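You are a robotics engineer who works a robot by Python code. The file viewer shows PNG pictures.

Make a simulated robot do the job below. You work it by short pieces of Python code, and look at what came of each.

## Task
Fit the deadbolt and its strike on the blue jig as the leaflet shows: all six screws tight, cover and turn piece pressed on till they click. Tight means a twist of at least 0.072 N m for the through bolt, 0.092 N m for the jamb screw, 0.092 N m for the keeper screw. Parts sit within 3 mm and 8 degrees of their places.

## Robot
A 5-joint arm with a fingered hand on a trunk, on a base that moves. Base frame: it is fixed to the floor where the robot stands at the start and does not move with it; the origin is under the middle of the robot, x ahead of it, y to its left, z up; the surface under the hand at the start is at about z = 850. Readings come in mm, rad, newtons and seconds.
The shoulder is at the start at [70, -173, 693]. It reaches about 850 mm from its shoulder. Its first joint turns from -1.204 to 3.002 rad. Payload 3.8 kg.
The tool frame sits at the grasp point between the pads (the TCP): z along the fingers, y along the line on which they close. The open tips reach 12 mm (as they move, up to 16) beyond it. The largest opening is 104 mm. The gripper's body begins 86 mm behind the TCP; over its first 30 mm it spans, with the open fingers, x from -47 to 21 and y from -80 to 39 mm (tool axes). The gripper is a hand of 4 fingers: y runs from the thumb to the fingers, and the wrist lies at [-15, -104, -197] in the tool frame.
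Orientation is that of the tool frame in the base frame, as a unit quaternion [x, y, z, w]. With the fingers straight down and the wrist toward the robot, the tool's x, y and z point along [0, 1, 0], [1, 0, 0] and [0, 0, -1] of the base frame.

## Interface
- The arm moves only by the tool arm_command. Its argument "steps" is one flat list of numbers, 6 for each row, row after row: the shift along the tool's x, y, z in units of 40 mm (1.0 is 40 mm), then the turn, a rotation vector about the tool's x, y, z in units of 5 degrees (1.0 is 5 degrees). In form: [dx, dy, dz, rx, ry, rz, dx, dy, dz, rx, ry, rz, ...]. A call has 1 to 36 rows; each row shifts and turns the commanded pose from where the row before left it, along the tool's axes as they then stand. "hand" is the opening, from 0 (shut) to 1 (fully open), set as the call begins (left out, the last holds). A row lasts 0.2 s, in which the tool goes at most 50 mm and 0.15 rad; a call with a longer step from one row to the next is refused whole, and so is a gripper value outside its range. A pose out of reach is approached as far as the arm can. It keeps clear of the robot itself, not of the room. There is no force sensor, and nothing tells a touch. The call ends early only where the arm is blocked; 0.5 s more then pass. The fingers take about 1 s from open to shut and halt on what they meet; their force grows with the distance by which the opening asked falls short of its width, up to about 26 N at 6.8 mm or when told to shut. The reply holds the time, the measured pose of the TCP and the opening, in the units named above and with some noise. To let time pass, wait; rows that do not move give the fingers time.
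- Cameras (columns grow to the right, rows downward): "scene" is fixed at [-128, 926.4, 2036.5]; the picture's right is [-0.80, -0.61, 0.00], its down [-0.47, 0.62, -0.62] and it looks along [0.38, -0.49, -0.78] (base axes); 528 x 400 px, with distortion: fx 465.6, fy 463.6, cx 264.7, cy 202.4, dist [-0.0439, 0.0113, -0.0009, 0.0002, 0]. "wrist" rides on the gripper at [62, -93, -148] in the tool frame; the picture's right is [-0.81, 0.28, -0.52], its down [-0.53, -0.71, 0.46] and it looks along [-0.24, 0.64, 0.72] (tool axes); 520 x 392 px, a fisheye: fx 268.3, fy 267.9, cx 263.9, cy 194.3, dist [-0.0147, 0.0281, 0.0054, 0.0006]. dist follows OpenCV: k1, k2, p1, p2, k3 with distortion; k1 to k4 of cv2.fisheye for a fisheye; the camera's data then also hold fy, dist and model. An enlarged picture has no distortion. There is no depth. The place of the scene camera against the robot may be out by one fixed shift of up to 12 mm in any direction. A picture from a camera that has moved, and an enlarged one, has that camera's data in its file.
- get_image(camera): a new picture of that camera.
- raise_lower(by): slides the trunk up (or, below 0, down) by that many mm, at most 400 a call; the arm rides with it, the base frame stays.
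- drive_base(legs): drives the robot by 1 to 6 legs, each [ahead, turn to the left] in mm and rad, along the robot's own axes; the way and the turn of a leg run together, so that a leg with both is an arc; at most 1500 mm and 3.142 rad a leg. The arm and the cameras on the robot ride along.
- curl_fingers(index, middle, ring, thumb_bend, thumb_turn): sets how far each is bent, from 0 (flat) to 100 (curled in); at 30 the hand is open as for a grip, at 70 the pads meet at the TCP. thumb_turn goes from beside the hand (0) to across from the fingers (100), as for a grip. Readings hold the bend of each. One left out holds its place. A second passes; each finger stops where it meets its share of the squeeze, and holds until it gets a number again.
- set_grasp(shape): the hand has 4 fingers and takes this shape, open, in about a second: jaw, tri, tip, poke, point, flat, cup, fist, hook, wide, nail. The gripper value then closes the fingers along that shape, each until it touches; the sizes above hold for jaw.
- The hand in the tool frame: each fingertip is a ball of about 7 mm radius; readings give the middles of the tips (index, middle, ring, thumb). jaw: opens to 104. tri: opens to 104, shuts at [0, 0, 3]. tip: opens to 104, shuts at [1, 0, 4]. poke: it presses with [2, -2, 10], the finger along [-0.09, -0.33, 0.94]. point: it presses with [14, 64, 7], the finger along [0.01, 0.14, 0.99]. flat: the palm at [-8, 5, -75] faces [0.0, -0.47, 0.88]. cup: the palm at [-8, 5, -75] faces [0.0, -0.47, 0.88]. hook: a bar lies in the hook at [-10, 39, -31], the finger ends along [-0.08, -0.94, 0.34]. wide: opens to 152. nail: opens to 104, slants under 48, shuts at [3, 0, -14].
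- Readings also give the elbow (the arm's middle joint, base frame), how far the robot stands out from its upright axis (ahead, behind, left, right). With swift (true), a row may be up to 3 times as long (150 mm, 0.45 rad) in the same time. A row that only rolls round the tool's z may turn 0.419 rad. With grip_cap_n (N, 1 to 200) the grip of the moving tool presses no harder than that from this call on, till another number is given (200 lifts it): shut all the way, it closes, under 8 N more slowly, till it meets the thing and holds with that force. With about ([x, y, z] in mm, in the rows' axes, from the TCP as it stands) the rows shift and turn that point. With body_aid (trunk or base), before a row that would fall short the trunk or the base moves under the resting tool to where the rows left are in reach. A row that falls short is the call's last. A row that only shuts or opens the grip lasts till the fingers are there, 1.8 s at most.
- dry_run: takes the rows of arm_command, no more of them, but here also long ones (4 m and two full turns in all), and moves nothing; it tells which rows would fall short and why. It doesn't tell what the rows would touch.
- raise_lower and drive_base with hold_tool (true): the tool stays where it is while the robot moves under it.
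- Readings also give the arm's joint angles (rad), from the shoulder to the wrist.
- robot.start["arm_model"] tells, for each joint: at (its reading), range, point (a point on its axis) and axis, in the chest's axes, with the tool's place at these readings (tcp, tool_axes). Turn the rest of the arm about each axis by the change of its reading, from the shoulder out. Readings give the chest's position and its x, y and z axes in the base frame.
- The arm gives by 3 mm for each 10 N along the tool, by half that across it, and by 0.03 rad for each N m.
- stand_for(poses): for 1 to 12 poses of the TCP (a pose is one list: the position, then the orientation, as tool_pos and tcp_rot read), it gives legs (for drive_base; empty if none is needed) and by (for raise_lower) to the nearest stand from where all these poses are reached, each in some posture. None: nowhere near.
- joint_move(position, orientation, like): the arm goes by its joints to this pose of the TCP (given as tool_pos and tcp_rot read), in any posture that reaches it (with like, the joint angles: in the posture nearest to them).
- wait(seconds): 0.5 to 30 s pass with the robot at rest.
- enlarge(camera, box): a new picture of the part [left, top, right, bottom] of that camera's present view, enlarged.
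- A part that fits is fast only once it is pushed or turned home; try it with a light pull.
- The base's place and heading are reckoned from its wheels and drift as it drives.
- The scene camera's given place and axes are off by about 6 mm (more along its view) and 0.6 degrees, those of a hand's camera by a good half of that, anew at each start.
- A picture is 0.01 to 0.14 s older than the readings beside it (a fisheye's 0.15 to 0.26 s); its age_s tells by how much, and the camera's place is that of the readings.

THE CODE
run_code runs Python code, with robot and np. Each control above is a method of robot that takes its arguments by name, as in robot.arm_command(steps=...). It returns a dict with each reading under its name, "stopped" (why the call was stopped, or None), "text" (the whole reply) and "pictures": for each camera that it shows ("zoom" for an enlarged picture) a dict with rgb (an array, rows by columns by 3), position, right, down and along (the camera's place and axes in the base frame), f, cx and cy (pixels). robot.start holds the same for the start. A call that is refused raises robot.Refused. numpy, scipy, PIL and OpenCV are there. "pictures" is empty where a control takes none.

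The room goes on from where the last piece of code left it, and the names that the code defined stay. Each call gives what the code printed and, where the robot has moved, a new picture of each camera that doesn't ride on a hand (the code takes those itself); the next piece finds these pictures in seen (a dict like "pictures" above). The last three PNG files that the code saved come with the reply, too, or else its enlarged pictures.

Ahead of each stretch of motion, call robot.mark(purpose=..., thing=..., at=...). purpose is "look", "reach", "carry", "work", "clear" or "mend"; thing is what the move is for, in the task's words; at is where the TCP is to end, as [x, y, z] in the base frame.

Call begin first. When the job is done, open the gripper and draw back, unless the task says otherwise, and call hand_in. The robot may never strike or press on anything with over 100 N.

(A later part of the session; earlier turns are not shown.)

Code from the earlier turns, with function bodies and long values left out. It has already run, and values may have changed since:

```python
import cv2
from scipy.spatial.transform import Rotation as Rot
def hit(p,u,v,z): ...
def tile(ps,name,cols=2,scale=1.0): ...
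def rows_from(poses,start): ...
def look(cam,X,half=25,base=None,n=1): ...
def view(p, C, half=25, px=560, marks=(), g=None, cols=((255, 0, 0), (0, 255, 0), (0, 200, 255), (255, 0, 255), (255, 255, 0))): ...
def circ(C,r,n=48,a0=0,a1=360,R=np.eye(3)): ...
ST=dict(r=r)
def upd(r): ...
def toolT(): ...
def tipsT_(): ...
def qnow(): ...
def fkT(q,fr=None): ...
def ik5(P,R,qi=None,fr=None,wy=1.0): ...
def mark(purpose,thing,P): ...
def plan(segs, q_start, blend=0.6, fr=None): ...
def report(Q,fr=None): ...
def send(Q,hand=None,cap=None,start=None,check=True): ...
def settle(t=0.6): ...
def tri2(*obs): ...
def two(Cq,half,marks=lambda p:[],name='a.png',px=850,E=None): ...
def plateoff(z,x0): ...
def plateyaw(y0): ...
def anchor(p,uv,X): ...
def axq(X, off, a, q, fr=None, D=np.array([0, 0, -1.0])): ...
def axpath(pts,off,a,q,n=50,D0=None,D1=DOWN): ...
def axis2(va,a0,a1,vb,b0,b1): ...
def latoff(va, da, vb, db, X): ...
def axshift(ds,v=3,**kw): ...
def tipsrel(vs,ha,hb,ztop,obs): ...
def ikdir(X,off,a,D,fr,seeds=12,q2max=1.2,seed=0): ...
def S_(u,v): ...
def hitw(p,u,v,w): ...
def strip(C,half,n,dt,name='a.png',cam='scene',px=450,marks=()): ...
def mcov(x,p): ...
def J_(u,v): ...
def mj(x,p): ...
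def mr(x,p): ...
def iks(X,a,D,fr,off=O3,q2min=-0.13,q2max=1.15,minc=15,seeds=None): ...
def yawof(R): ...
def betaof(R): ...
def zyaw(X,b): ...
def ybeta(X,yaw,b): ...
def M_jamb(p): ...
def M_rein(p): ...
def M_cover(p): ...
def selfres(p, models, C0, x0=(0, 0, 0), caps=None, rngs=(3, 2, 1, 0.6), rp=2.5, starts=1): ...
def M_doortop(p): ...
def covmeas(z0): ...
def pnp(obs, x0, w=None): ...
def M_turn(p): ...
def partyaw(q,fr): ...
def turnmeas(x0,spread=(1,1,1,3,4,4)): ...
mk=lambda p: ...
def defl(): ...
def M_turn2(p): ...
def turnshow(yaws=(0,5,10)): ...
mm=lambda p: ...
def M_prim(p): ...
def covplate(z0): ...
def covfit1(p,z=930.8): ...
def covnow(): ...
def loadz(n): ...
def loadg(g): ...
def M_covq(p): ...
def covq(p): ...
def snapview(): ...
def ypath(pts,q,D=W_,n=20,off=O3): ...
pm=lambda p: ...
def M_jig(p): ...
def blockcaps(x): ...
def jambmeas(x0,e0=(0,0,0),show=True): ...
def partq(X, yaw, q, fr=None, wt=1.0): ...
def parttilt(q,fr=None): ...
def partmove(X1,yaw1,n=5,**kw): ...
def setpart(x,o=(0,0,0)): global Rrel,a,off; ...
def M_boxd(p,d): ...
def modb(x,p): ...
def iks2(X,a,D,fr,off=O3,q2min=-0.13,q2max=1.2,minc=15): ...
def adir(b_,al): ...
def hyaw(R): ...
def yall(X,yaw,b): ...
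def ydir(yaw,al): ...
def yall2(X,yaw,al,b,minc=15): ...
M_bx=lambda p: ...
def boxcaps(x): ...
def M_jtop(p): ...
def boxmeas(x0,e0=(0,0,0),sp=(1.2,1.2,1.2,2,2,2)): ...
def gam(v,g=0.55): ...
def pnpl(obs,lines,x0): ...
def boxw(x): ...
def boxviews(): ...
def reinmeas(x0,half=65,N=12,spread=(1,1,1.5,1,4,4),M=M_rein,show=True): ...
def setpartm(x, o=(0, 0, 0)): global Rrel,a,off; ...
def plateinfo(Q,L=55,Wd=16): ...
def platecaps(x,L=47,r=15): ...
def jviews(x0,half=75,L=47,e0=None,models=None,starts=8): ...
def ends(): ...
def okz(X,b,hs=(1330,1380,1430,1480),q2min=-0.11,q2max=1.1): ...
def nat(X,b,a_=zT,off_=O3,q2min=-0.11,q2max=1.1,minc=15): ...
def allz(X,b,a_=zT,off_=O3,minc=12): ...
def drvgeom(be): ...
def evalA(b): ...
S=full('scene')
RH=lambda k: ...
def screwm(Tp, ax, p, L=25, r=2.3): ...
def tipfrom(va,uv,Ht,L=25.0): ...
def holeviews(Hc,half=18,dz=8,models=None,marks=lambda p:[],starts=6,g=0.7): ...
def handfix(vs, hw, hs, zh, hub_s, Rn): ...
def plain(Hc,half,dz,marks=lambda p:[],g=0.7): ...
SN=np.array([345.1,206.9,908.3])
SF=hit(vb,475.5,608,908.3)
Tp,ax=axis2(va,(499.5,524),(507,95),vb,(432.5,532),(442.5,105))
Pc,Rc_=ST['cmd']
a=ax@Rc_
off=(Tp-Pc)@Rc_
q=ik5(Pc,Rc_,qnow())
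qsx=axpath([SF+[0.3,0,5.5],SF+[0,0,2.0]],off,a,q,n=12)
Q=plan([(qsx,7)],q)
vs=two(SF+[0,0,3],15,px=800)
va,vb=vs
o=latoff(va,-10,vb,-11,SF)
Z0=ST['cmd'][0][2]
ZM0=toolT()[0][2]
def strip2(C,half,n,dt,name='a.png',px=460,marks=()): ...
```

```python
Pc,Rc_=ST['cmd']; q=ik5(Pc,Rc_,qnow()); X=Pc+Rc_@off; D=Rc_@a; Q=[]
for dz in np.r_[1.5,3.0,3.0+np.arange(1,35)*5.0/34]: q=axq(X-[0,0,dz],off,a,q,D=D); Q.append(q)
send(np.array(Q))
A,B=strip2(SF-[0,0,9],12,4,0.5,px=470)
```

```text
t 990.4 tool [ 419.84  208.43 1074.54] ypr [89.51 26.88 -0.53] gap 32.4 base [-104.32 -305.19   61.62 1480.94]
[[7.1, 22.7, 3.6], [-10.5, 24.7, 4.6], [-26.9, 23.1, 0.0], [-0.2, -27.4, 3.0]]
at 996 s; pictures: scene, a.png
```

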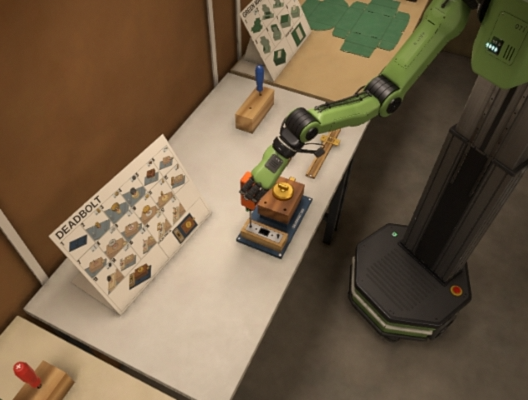

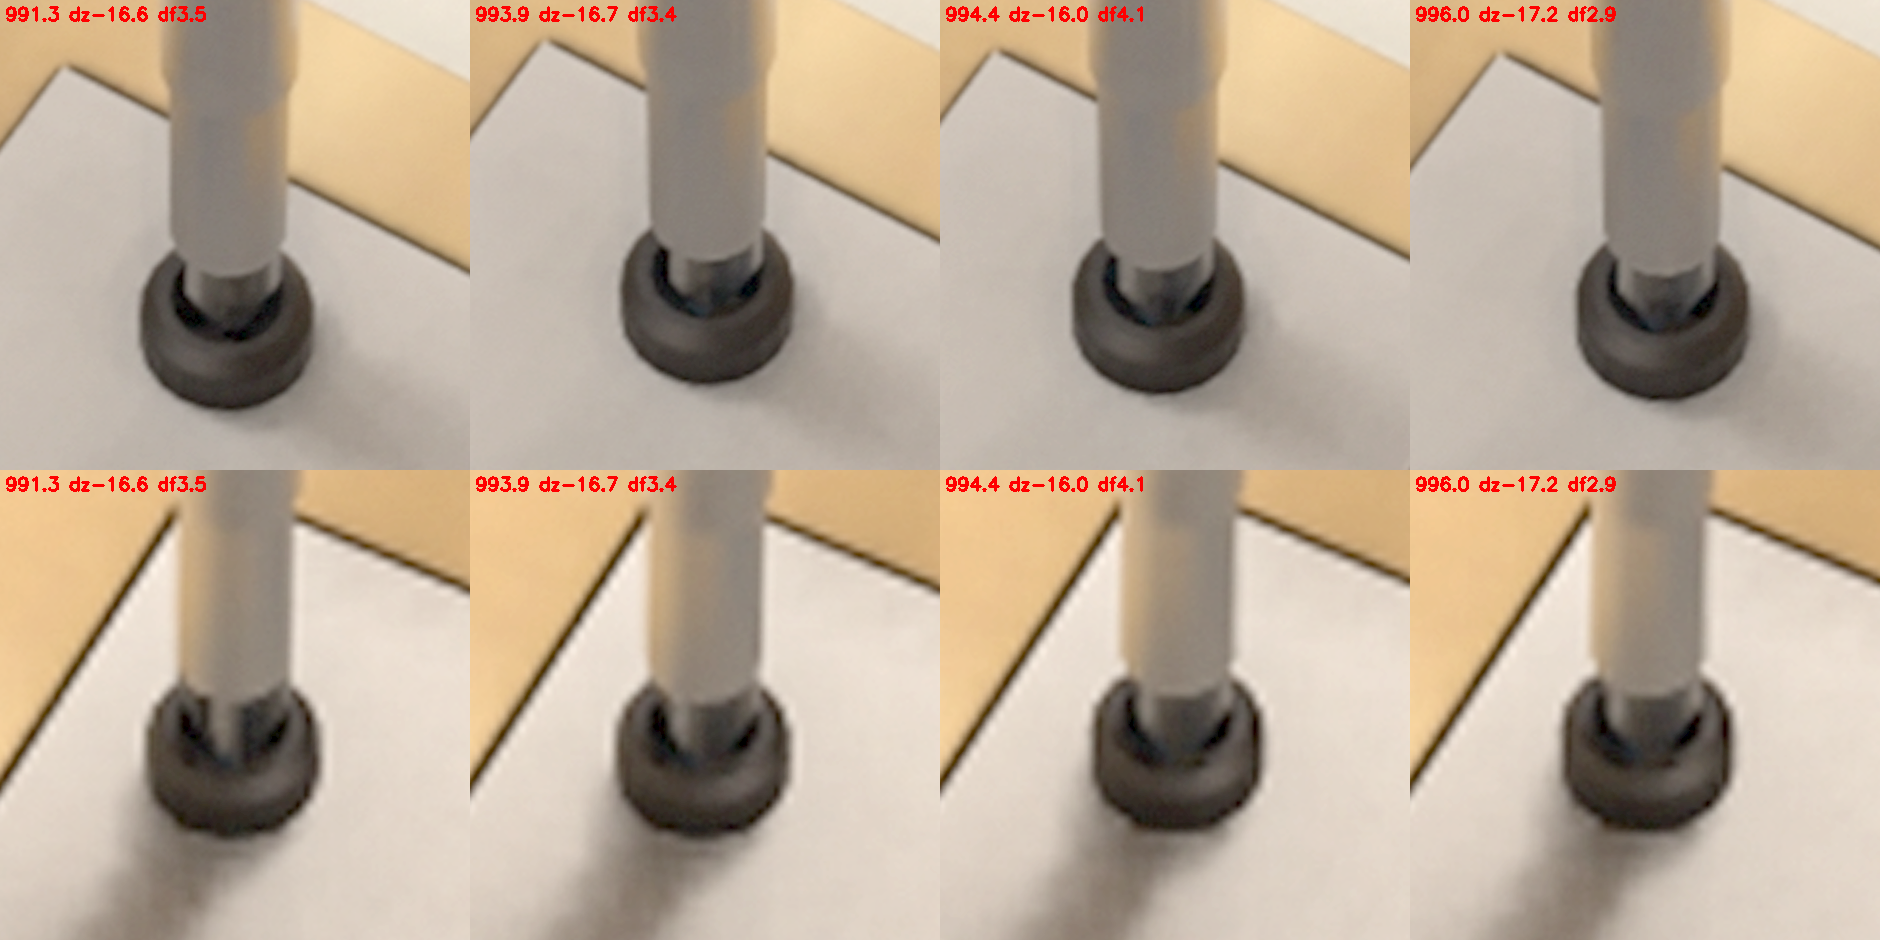

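```python
axshift([[0,0,-4.0]],v=2)
def burst(C,half,n,px=460,cam='wrist',dt=0.5):
    ims=[]
    for i in range(n):
        settle(dt); z=toolT()[0][2]; p=look(cam,C,half*1.25,S if cam=='scene' else None,1)
        ims.append((p,f"{ST['r']['time_s']} dz{z-ZM0:.1f} df{z-ZM0-(ST['cmd'][0][2]-Z0):.1f}"))
    o=[]
    for p,t in ims: v=gam(view(p,C,half,px),0.6); cv2.putText(v['rgb'],t,(5,20),0,0.6,(255,0,0),2); o.append(v)
    tile(o,'a.png',4); print(ST['r']['fingertips'])
burst(SF-[0,0,9],8,4)
```

```text
t 996.9 tool [ 418.51  205.33 1073.24] ypr [89.87 26.88 -0.44] gap 32.3 base [-104.38 -307.01   61.62 1479.94]
[[7.6, 20.7, 3.3], [-10.9, 23.4, 3.6], [-28.4, 21.4, 0.8], [0.1, -26.6, 3.0]]
at 1005 s; pictures: scene, a.png
```

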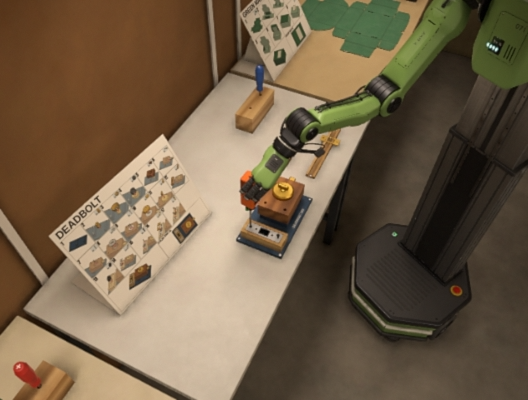

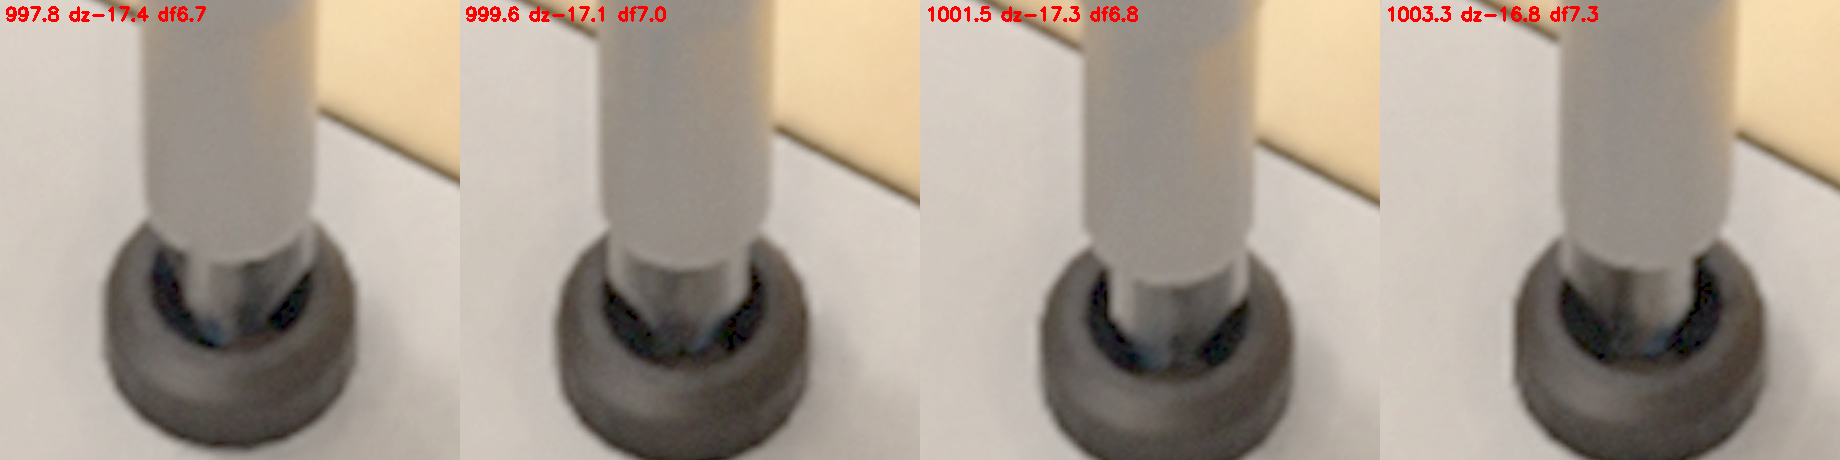

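```python
def twist(n):
    o=[]
    for i in range(n):
        settle(0.5); P,R=toolT(); Pc,Rc_=ST['cmd']; o.append(np.r_[np.degrees(Rot.from_matrix(R@Rc_.T).as_rotvec()),P-Pc])
    o=np.array(o); print(o.round(2)); return o
tw1=twist(4)
mark('carry','power driver',ST['cmd'][0]+[0,0,30])
axshift([[0,0,10],[0,0,18]],v=9); tw0=twist(1)
pw=look('wrist',SF-[0,0,7],14,None,3); ps=look('scene',SF-[0,0,7],14,S,8)
tile([gam(view(p,SF-[0,0,9],9,700),0.55) for p in (pw,ps)],'a.png',2)
```

```text
[[ 0.02  0.05  0.18 -2.65 -2.22  2.71]
 [ 0.13  0.04  0.21 -3.38 -1.77  4.41]
 [ 0.14  0.15  0.21 -3.44 -2.07  4.21]
 [ 0.03  0.16  0.18 -2.54 -3.16  2.11]]
t 1012.0 tool [ 419.84  207.41 1095.04] ypr [89.63 26.67 -0.7 ] gap 29.4 base [-102.56 -304.52   61.62 1480.34]
[[-0.03  0.16 -0.03 -1.72 -1.09  1.61]]
at 1012 s; pictures: scene, a.png
```

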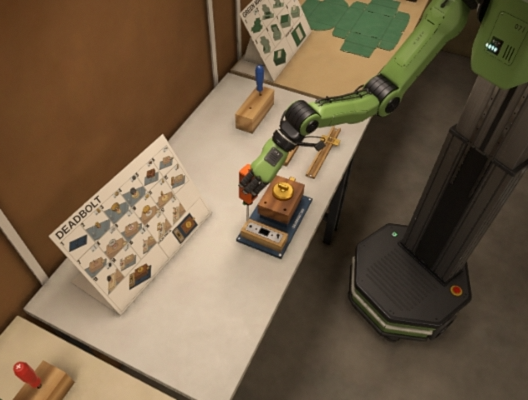

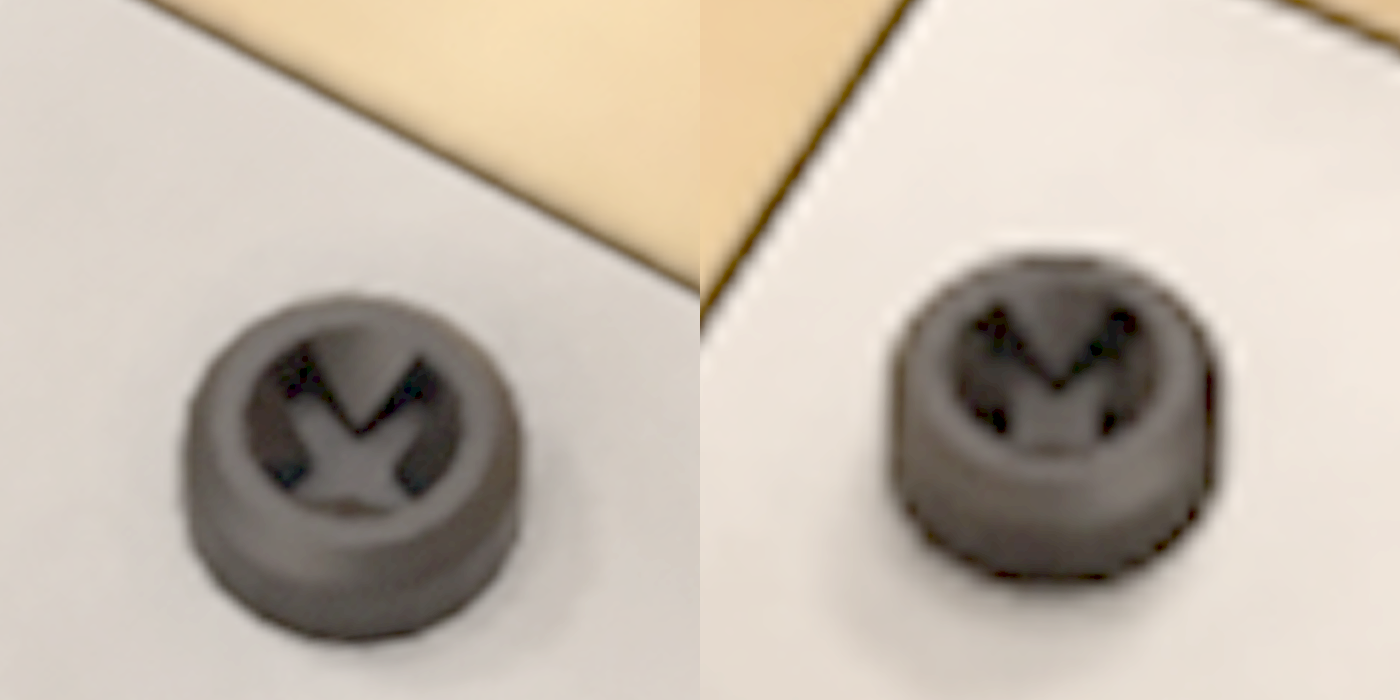

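```python
print(ST['r']['fingertips']); Pc,Rc_=ST['cmd']; print(Pc+Rc_@off)
q=ik5(Pc,Rc_,qnow())
qsx=axpath([[400,207,920],SN+[6,0,11],SN+[0,0,7]],off,a,q,n=30); Q=plan([(qsx,24)],q); report(Q)
mark('carry','power driver',fkT(Q[-1])[0]); send(Q); settle(0.6); print(ST['r']['finger_gap'],ST['r']['fingertips'])
vs=two(SN+[0,0,25],48,px=950,marks=lambda p:[circ(SN,3.4,20)[0]])
```

```text
[[5.5, 19.9, 4.3], [-11.5, 24.0, 3.9], [-28.8, 22.2, -0.3], [3.0, -23.6, 3.6]]
[435.006 206.083 914.2  ]
rows 5 clear (220, 'leaflet') end [ 331.6  207.3 1096.7] [99.94 26.6   4.06] [ 0.49 -0.08  1.48 -1.2  -0.83]
t 1013.9 tool [ 329.14  206.08 1096.74] ypr [100.    26.51   4.05] gap 29.7 base [-102.99 -304.63   61.62 1480.34]
29.7 [[5.5, 19.9, 4.3], [-11.5, 24.0, 3.9], [-26.9, 24.2, 0.3], [-1.4, -25.5, 2.5]]
at 1015 s; pictures: scene, a.png
```

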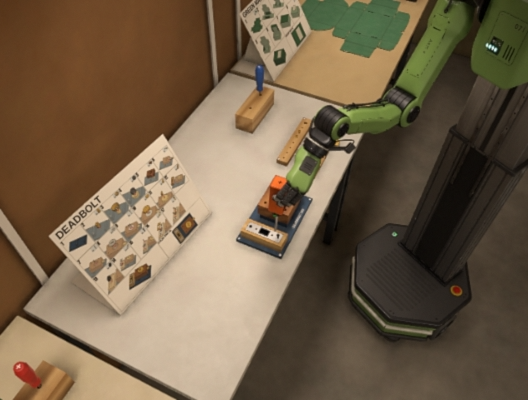

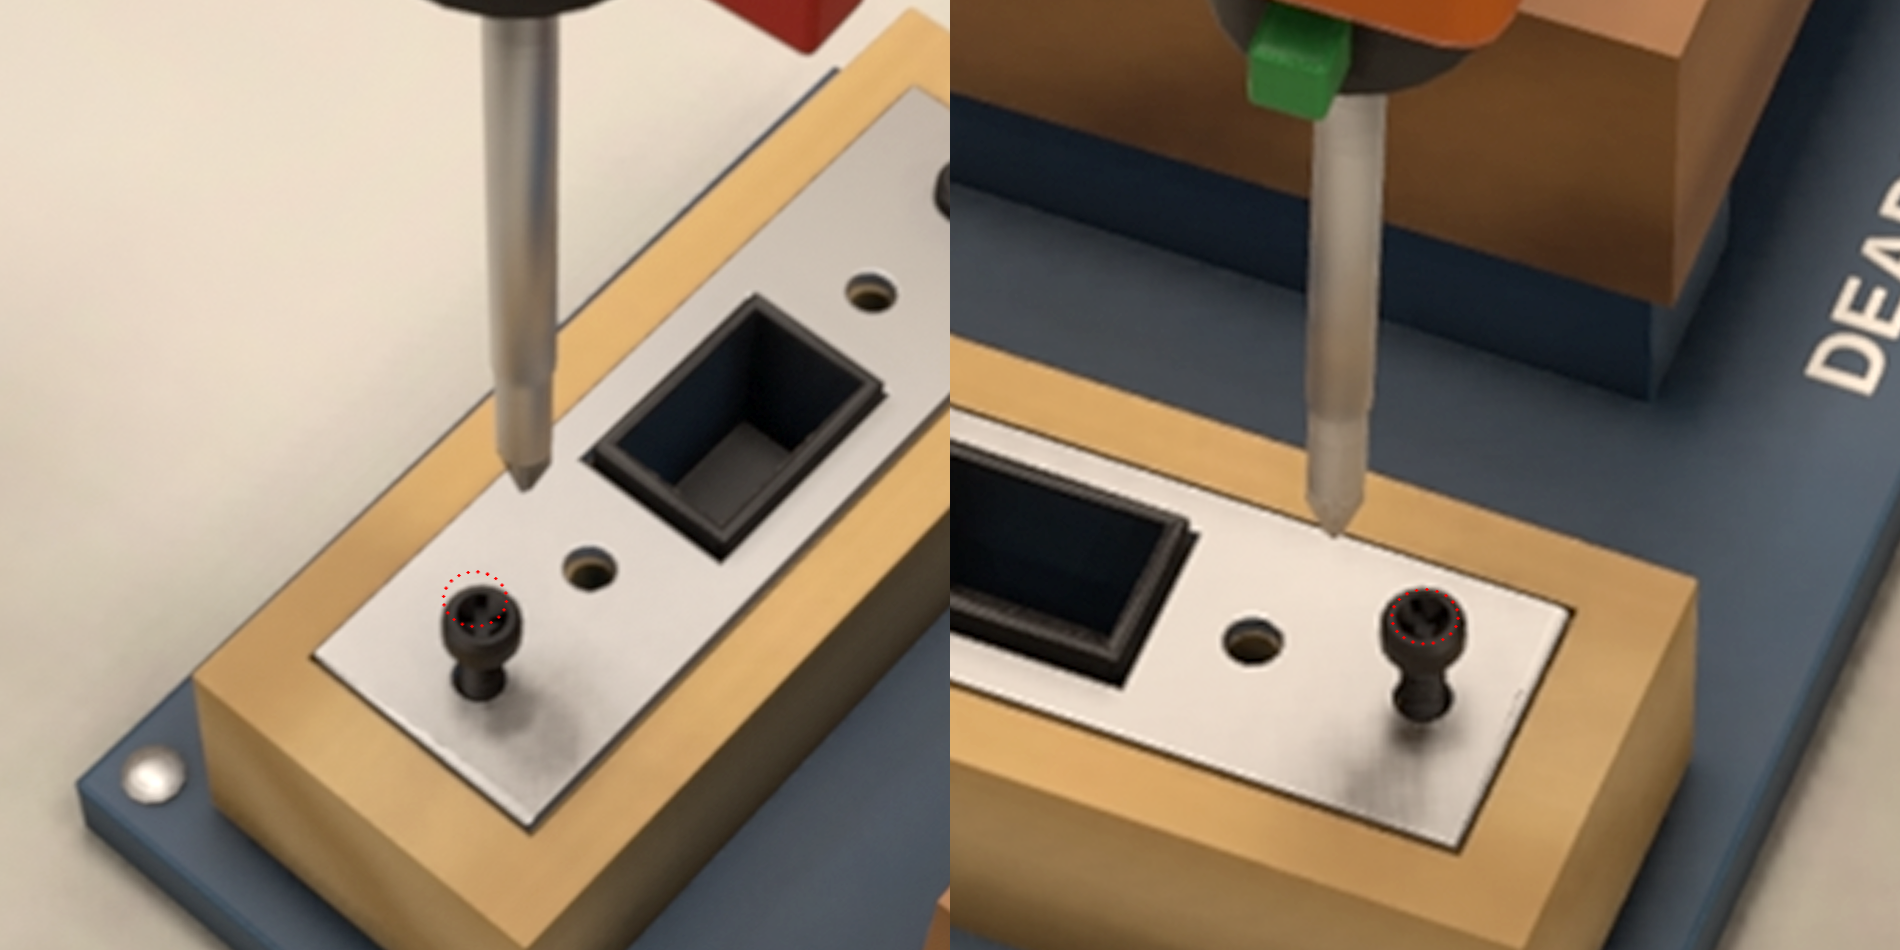

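```python
va,vb=vs; SN=hit(vb,473.5,613,908.3); print(SN); va=anchor(va,(482,611),SN)
Tp,ax=axis2(va,(526,490),(520.5,25),vb,(384,537),(398.5,125))
Pc,Rc_=ST['cmd']; print(ax@Rc_,(Tp-Pc)@Rc_,Tp-SN,a,off)
an_=ax@Rc_; on_=(Tp-Pc)@Rc_; print('axis at z=3',on_-an_*(on_[2]-3)/an_[2],'was',off-a*(off[2]-3)/a[2])
C=Pc+[8,0,-10]; pw=look('wrist',C,75,None,2); ps=look('scene',C,75,S,5)
tile([view(p,C,65,900,marks=[tipsT_()]) for p in (pw,ps)],'a.png',2)
```

```text
[345.339 206.57  908.3  ]
tip [354.46 208.51 919.77] [0.1 0.1] dir [ 0.028 -0.002 -1.   ]
[0.445 0.004 0.895] [ 63.086  -0.901 166.903] [ 9.123  1.941 11.469] [0.47  0.01  0.883] [ 73.572  -0.85  166.387]
axis at z=3 [-18.406  -1.575   3.   ] was [-13.339  -2.769   3.   ]
at 1015 s; pictures: a.png
```

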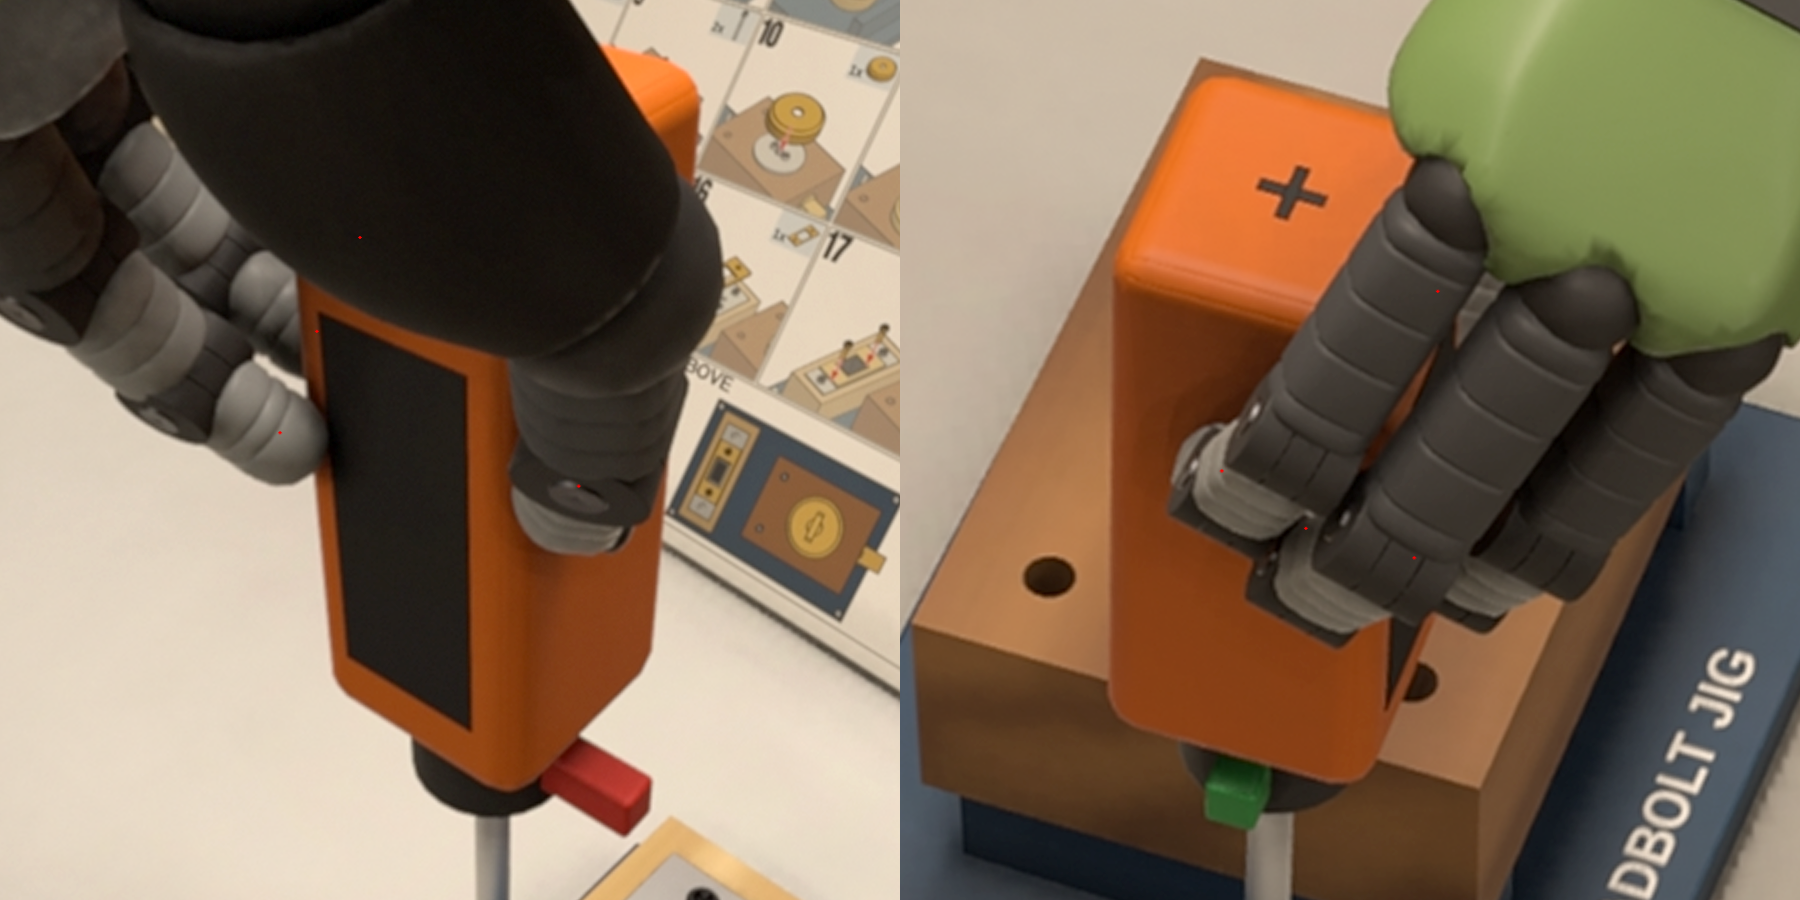

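```python
a=an_; off=on_; q=ik5(Pc,Rc_,qnow())
qsx=axpath([SN+[1.0,0.2,5.5],SN+[0,0,2.0]],off,a,q,n=12); Q=plan([(qsx,7)],q); report(Q)
send(Q); settle(0.5); print(ST['r']['fingertips'])
vs=two(SN+[0,0,3],15,px=800)
```

```text
rows 3 clear (281, 'table') end [ 327.5  205.5 1087.8] [98.48 25.26  3.55] [ 0.48 -0.08  1.48 -1.19 -0.79]
t 1015.5 tool [ 325.81  204.7  1086.04] ypr [98.62 25.29  3.55] gap 29.7 base [-102.82 -304.77   61.62 1480.34]
[[5.5, 19.9, 4.3], [-11.5, 24.0, 3.9], [-26.9, 24.2, 0.3], [-1.4, -25.5, 2.5]]
at 1016 s; pictures: scene, a.png
```

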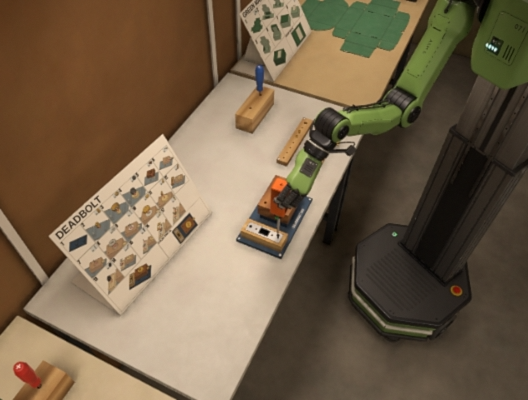

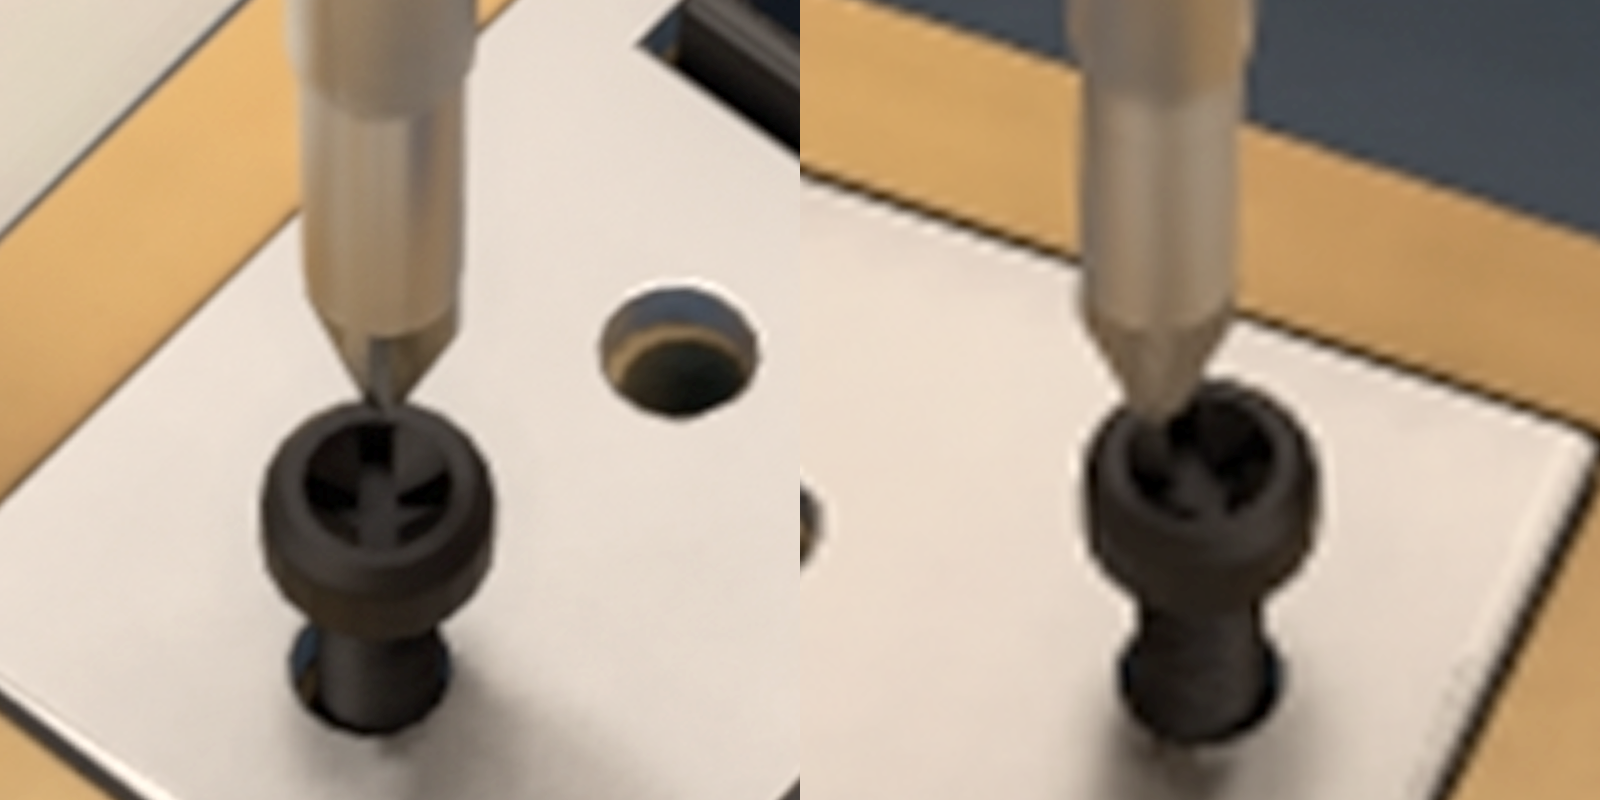

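```python
va,vb=vs; o=latoff(va,5,vb,-45,SN); print(o)
va=anchor(va,(378,480),SN); Tp,e=tri2((va,(383,406)),(vb,(357,423))); print(Tp-SN,e)
axshift([[-o[0],-o[1],-0.6],[0,0,-1.4]],v=2); settle(0.5)
vs=two(SN+[0,0,3],15,px=800)
```

```text
[1.439 0.962]
[1.411 1.068 2.298] [np.float64(0.13892463320722168), np.float64(0.13892463320726492)]
t 1016.8 tool [ 324.1   202.29 1086.04] ypr [98.62 25.29  3.55] gap 29.7 base [-102.8  -304.67   61.62 1480.34]
at 1017 s; pictures: scene, a.png
```

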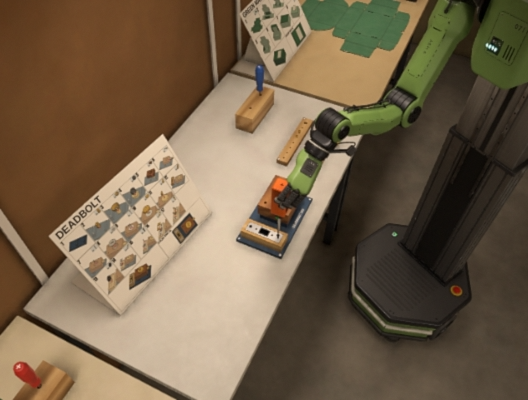

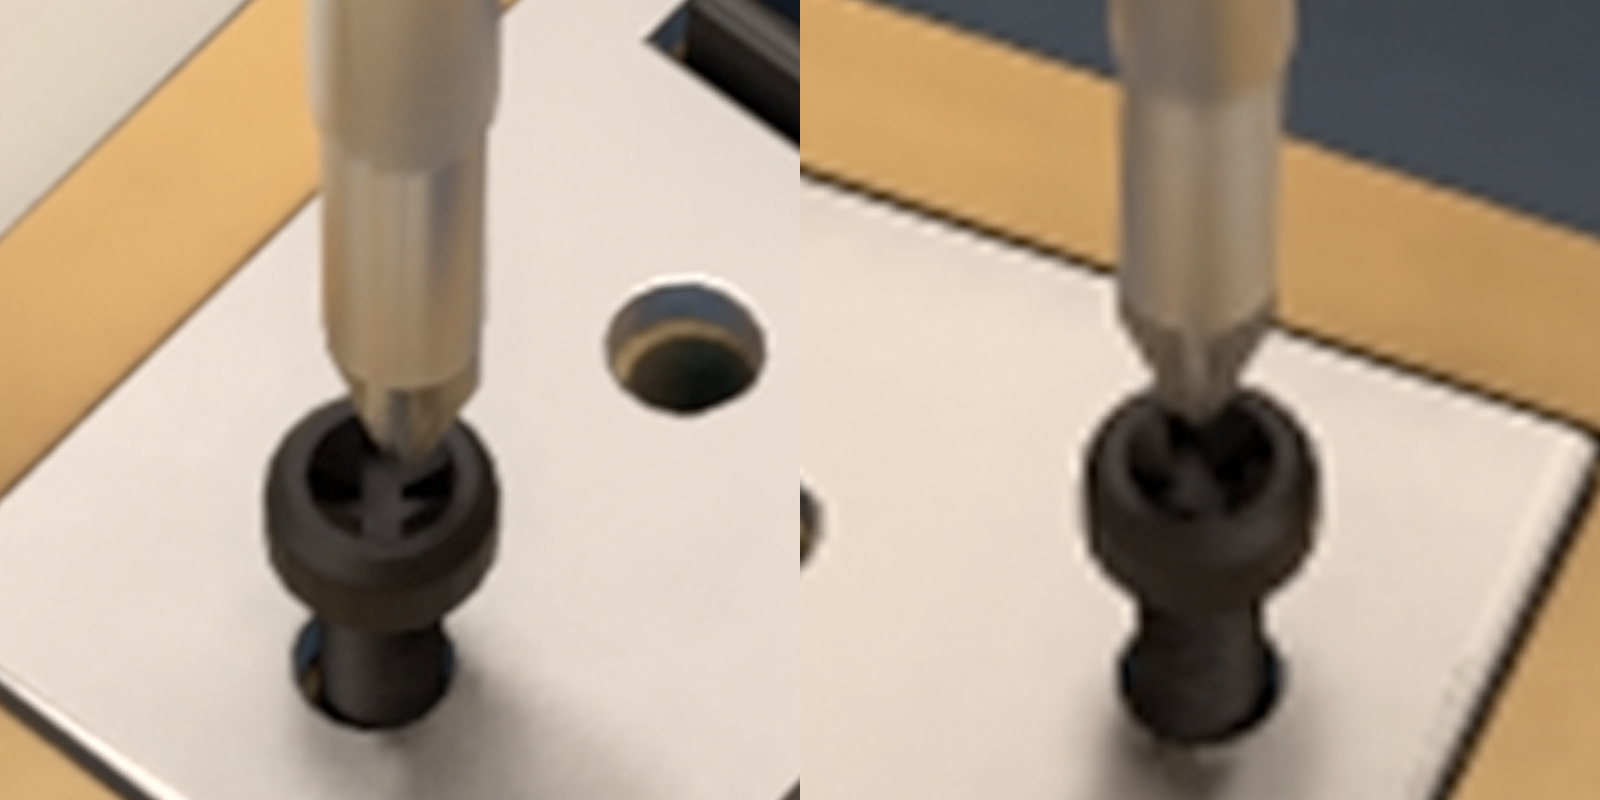

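```python
va,vb=vs; o=latoff(va,22,vb,-5,SN); print(o)
def feed(prof,lat=(0,0)):
    Pc,Rc_=ST['cmd']; q=ik5(Pc,Rc_,qnow()); X=Pc+Rc_@off; D=Rc_@a; Q=[]
    for dz in prof: q=axq(X+[lat[0],lat[1],-dz],off,a,q,D=D); Q.append(q)
    return send(np.array(Q))
Z0=ST['cmd'][0][2]; ZM0=toolT()[0][2]; mark('work','jamb screw',ST['cmd'][0]-[0,0,20])
def gripview():
    Pc,Rc_=toolT(); C=Pc+Rc_@np.array([0,0,20.]); return view(look('wrist',C,60,None,1),C,52,600)
g0=gripview()
feed(np.r_[0.6,2.6,4.8,7.0,9.0,9.0+np.arange(1,32)*0.14*1.0],lat=-0.7*o); print('dz',toolT()[0][2]-ZM0,'cmd',ST['cmd'][0][2]-Z0,ST['r']['fingertips'])
g1=gripview(); p=look('scene',SN-[0,0,6],16,S,1); tile([g0,g1,gam(view(p,SN-[0,0,6],13,600),0.7)],'a.png',3)
```

```text
[ 0.472 -0.69 ]
t 1024.6 tool [ 322.49  203.42 1077.14] ypr [98.74 25.29  3.68] gap 30.2 base [-103.21 -305.2    61.62 1479.24]
dz -9.200000000000045 cmd -13.339999999140673 [[5.5, 19.9, 4.3], [-11.6, 24.9, 4.6], [-27.3, 23.5, 0.0], [0.1, -24.8, 2.8]]
at 1026 s; pictures: scene, a.png
```

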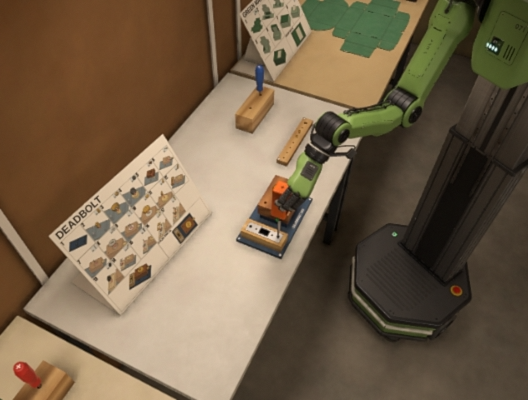

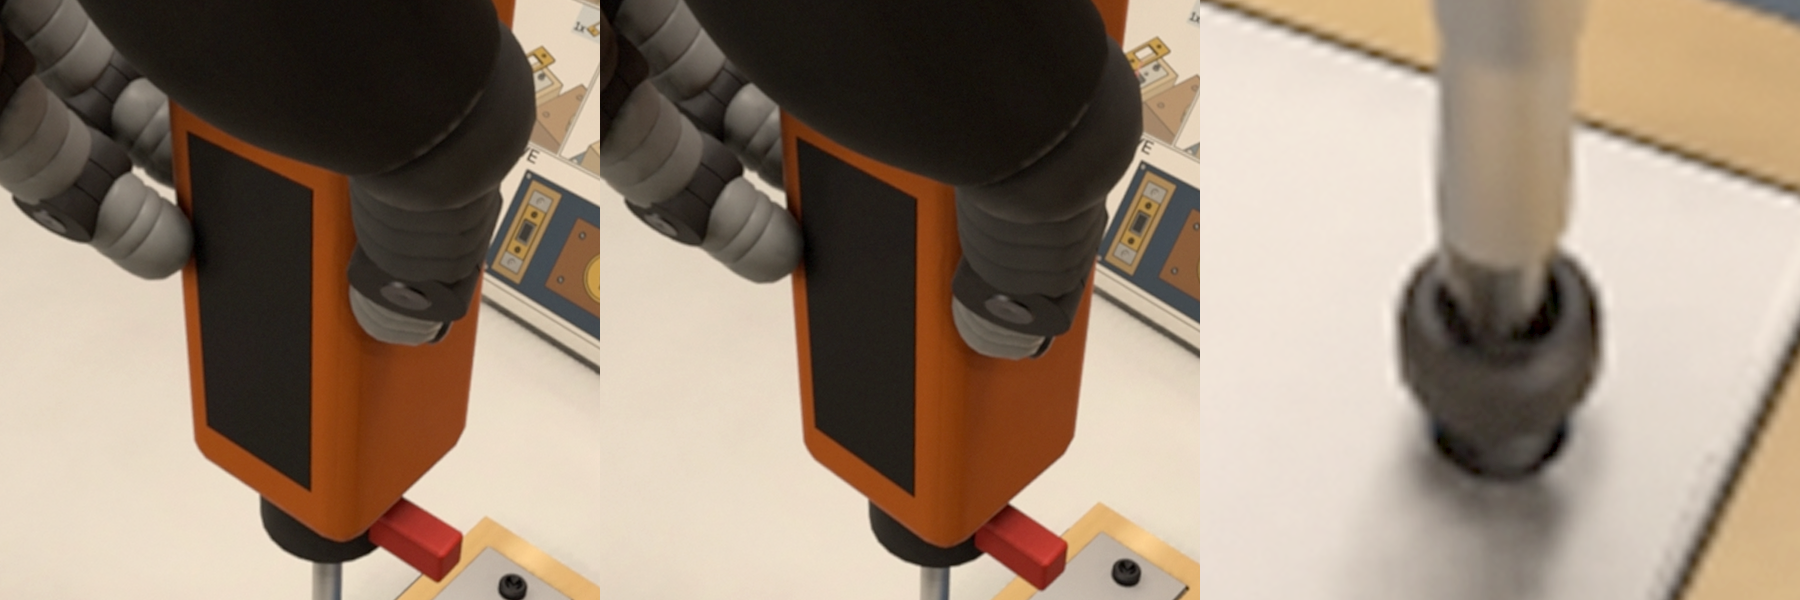

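```python
settle(0.5); dz=toolT()[0][2]-ZM0; print(dz); rem=15.0+dz; n=int(max(rem,1)/0.14)+4; tot=18.9-13.34; first=max(tot-n*0.14,0.3)
feed(np.r_[first*0.5,first,first+np.arange(1,n+1)*(tot-first)/n]); z1=toolT()[0][2]-ZM0; print('dz',z1,'cmd',ST['cmd'][0][2]-Z0,ST['r']['fingertips'])
p=look('scene',SN-[0,0,8],16,S,1); g1=gripview(); tile([g0,g1,gam(view(p,SN-[0,0,8],13,600,marks=[circ(np.r_[SN[:2],894.2],4.5,24)[0]]),0.7)],'a.png',3)
```

```text
-12.099999999999909
t 1035.1 tool [ 320.71  202.66 1070.24] ypr [98.88 25.3   3.83] gap 29.8 base [-103.31 -305.18   61.62 1479.24]
dz -16.09999999999991 cmd -18.899999998267504 [[6.0, 18.7, 3.1], [-11.2, 25.3, 3.9], [-27.3, 23.5, 0.0], [-0.1, -25.4, 2.9]]
at 1037 s; pictures: scene, a.png
```

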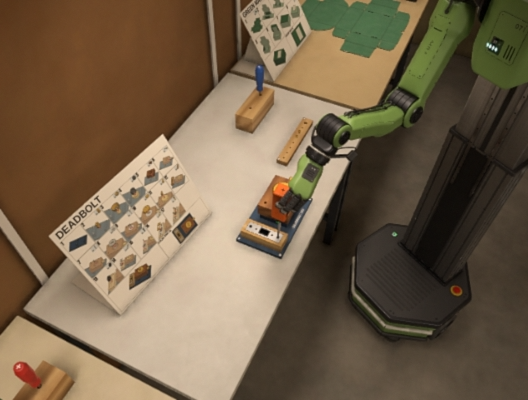

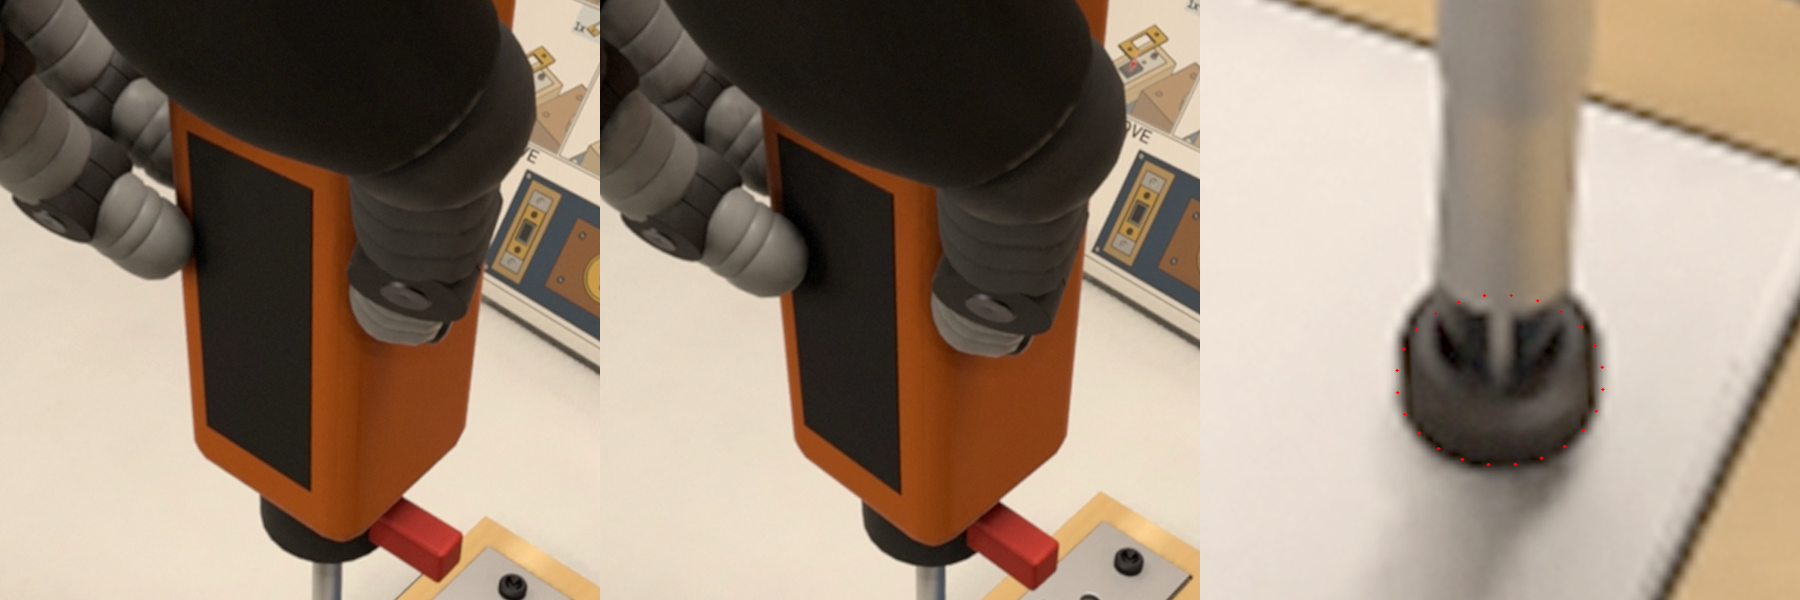

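```python
feed([-1.6,-3.2]); settle(0.5); print('dz',toolT()[0][2]-ZM0,ST['r']['fingertips'],ST['r']['bend'])
Pc,Rc_=ST['cmd']; C=Pc+[8,0,-10]; pw=look('wrist',C,75,None,2); ps=look('scene',C,75,S,5)
tile([view(p,C,65,900,marks=[tipsT_()]) for p in (pw,ps)],'a.png',2)
```

```text
t 1038.3 tool [ 319.79  203.15 1070.34] ypr [98.6  24.97  3.44] gap 28.4 base [-103.11 -304.2    61.62 1479.44]
dz -16.0 [[6.6, 13.9, 2.0], [-12.2, 27.6, 5.5], [-27.3, 26.1, 0.1], [0.7, -22.4, 2.1]] [67.0, 54.0, 56.0, 57.0, 100.0]
at 1039 s; pictures: scene, a.png
```

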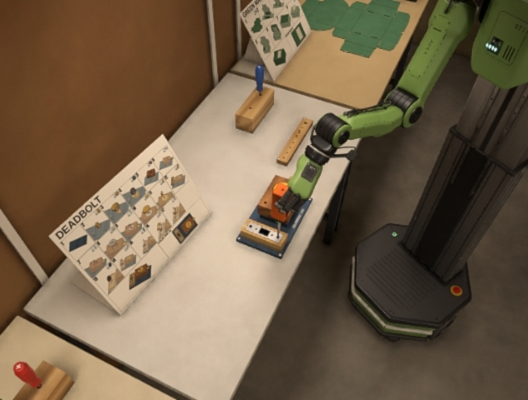

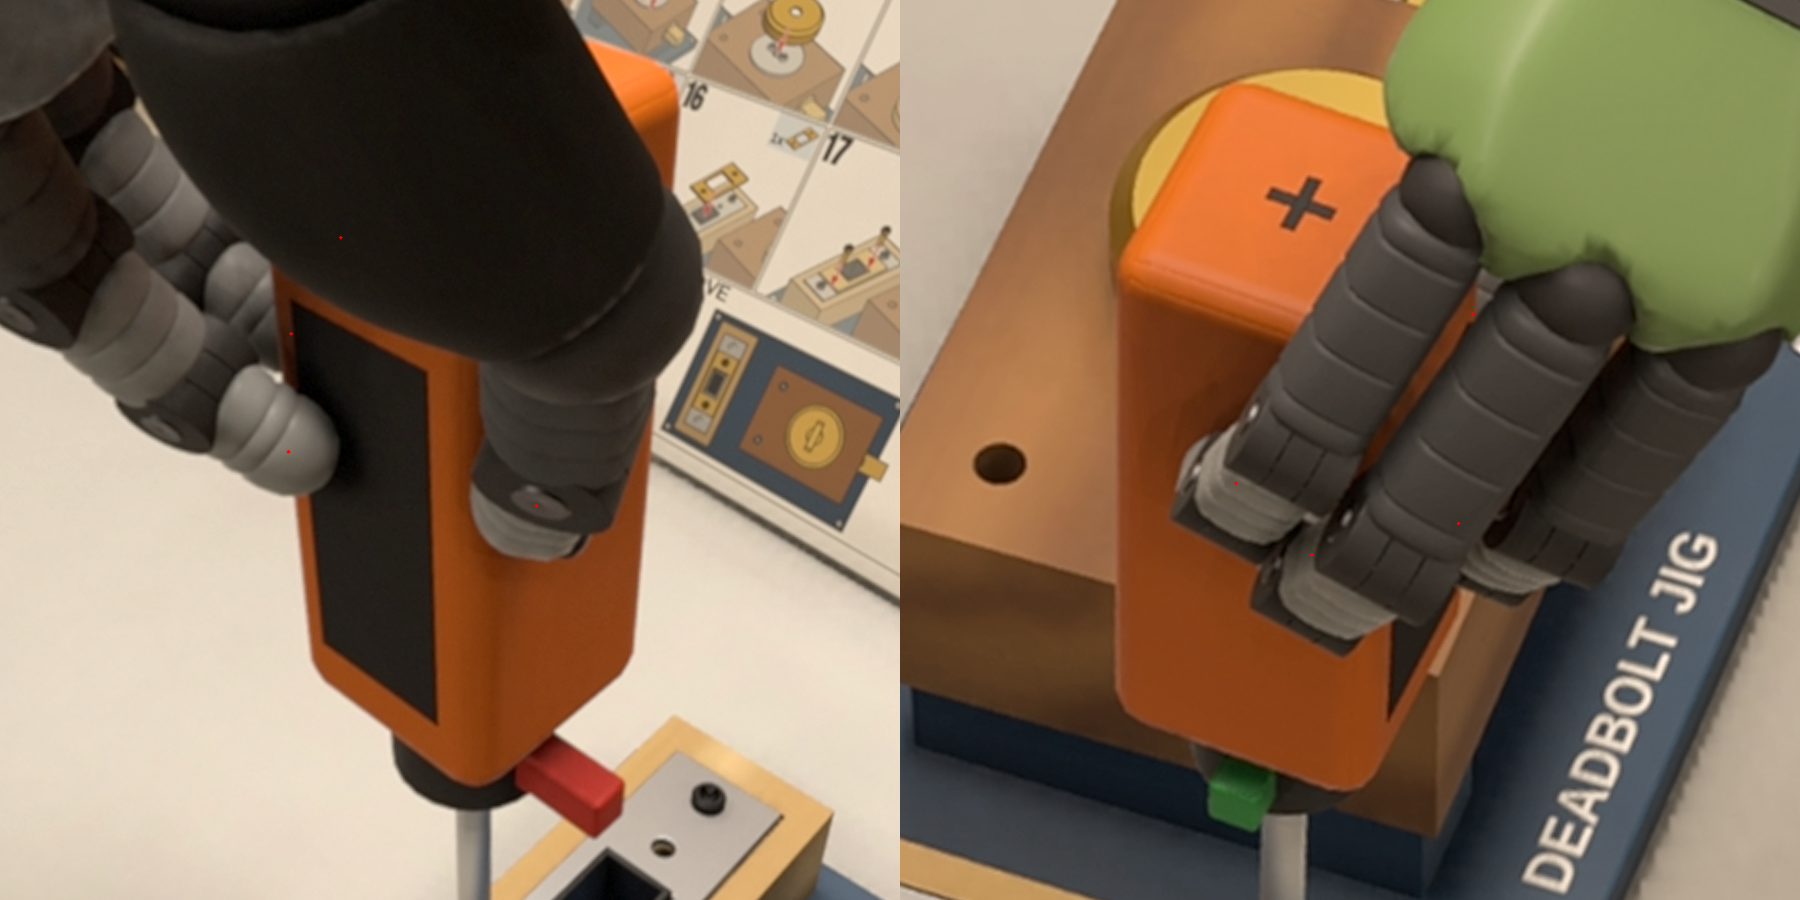

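```python
Pc,Rc_=ST['cmd']; q=ik5(Pc,Rc_,qnow()); X=Pc+Rc_@off; D=Rc_@a
Q1=np.array([axq(X-[0,0,dz],off,a,q,D=D) for dz in (3.5,7.0,7.4,7.4,7.4)]); Q2=np.array([axq(X-[0,0,dz],off,a,q,D=D) for dz in (2,-4,-12,-19)])
F1=[fkT(k) for k in Q1]; r1=rows_from(F1,ST['cmd']); F2=[fkT(k) for k in Q2]; r2=rows_from(F2,F1[-1])
ra=upd(robot.arm_command(steps=r1)); Pa,Ra=toolT(); rb=upd(robot.arm_command(steps=r2)); ST['cmd']=F2[-1]
print(ra['time_s'],ra['fingertips'],'twist',np.degrees(Rot.from_matrix(Ra@F1[-1][1].T).as_rotvec()).round(2),'dz',Pa[2]-ZM0,'df',Pa[2]-ZM0-(F1[-1][0][2]-Z0))
tw0=twist(1); print(ST['r']['fingertips'])
vs=two(SN+[0,0,20],48,px=950,marks=lambda p:[circ(np.r_[SN[:2],894.2],4.5,24)[0]])
```

```text
1039.9 [[7.6, 12.0, 2.6], [-11.8, 27.8, 4.0], [-27.9, 26.3, 0.3], [-0.9, -21.6, 2.3]] twist [0.49 0.05 0.32] dz -16.200000000000045 df 6.899999961749927
[[-0.09  0.07  0.09 -2.84 -1.62 -0.09]]
[[7.0, 13.1, 1.7], [-12.0, 29.1, 5.0], [-27.0, 25.5, 0.3], [1.6, -20.3, 2.2]]
at 1042 s; pictures: scene, a.png
```

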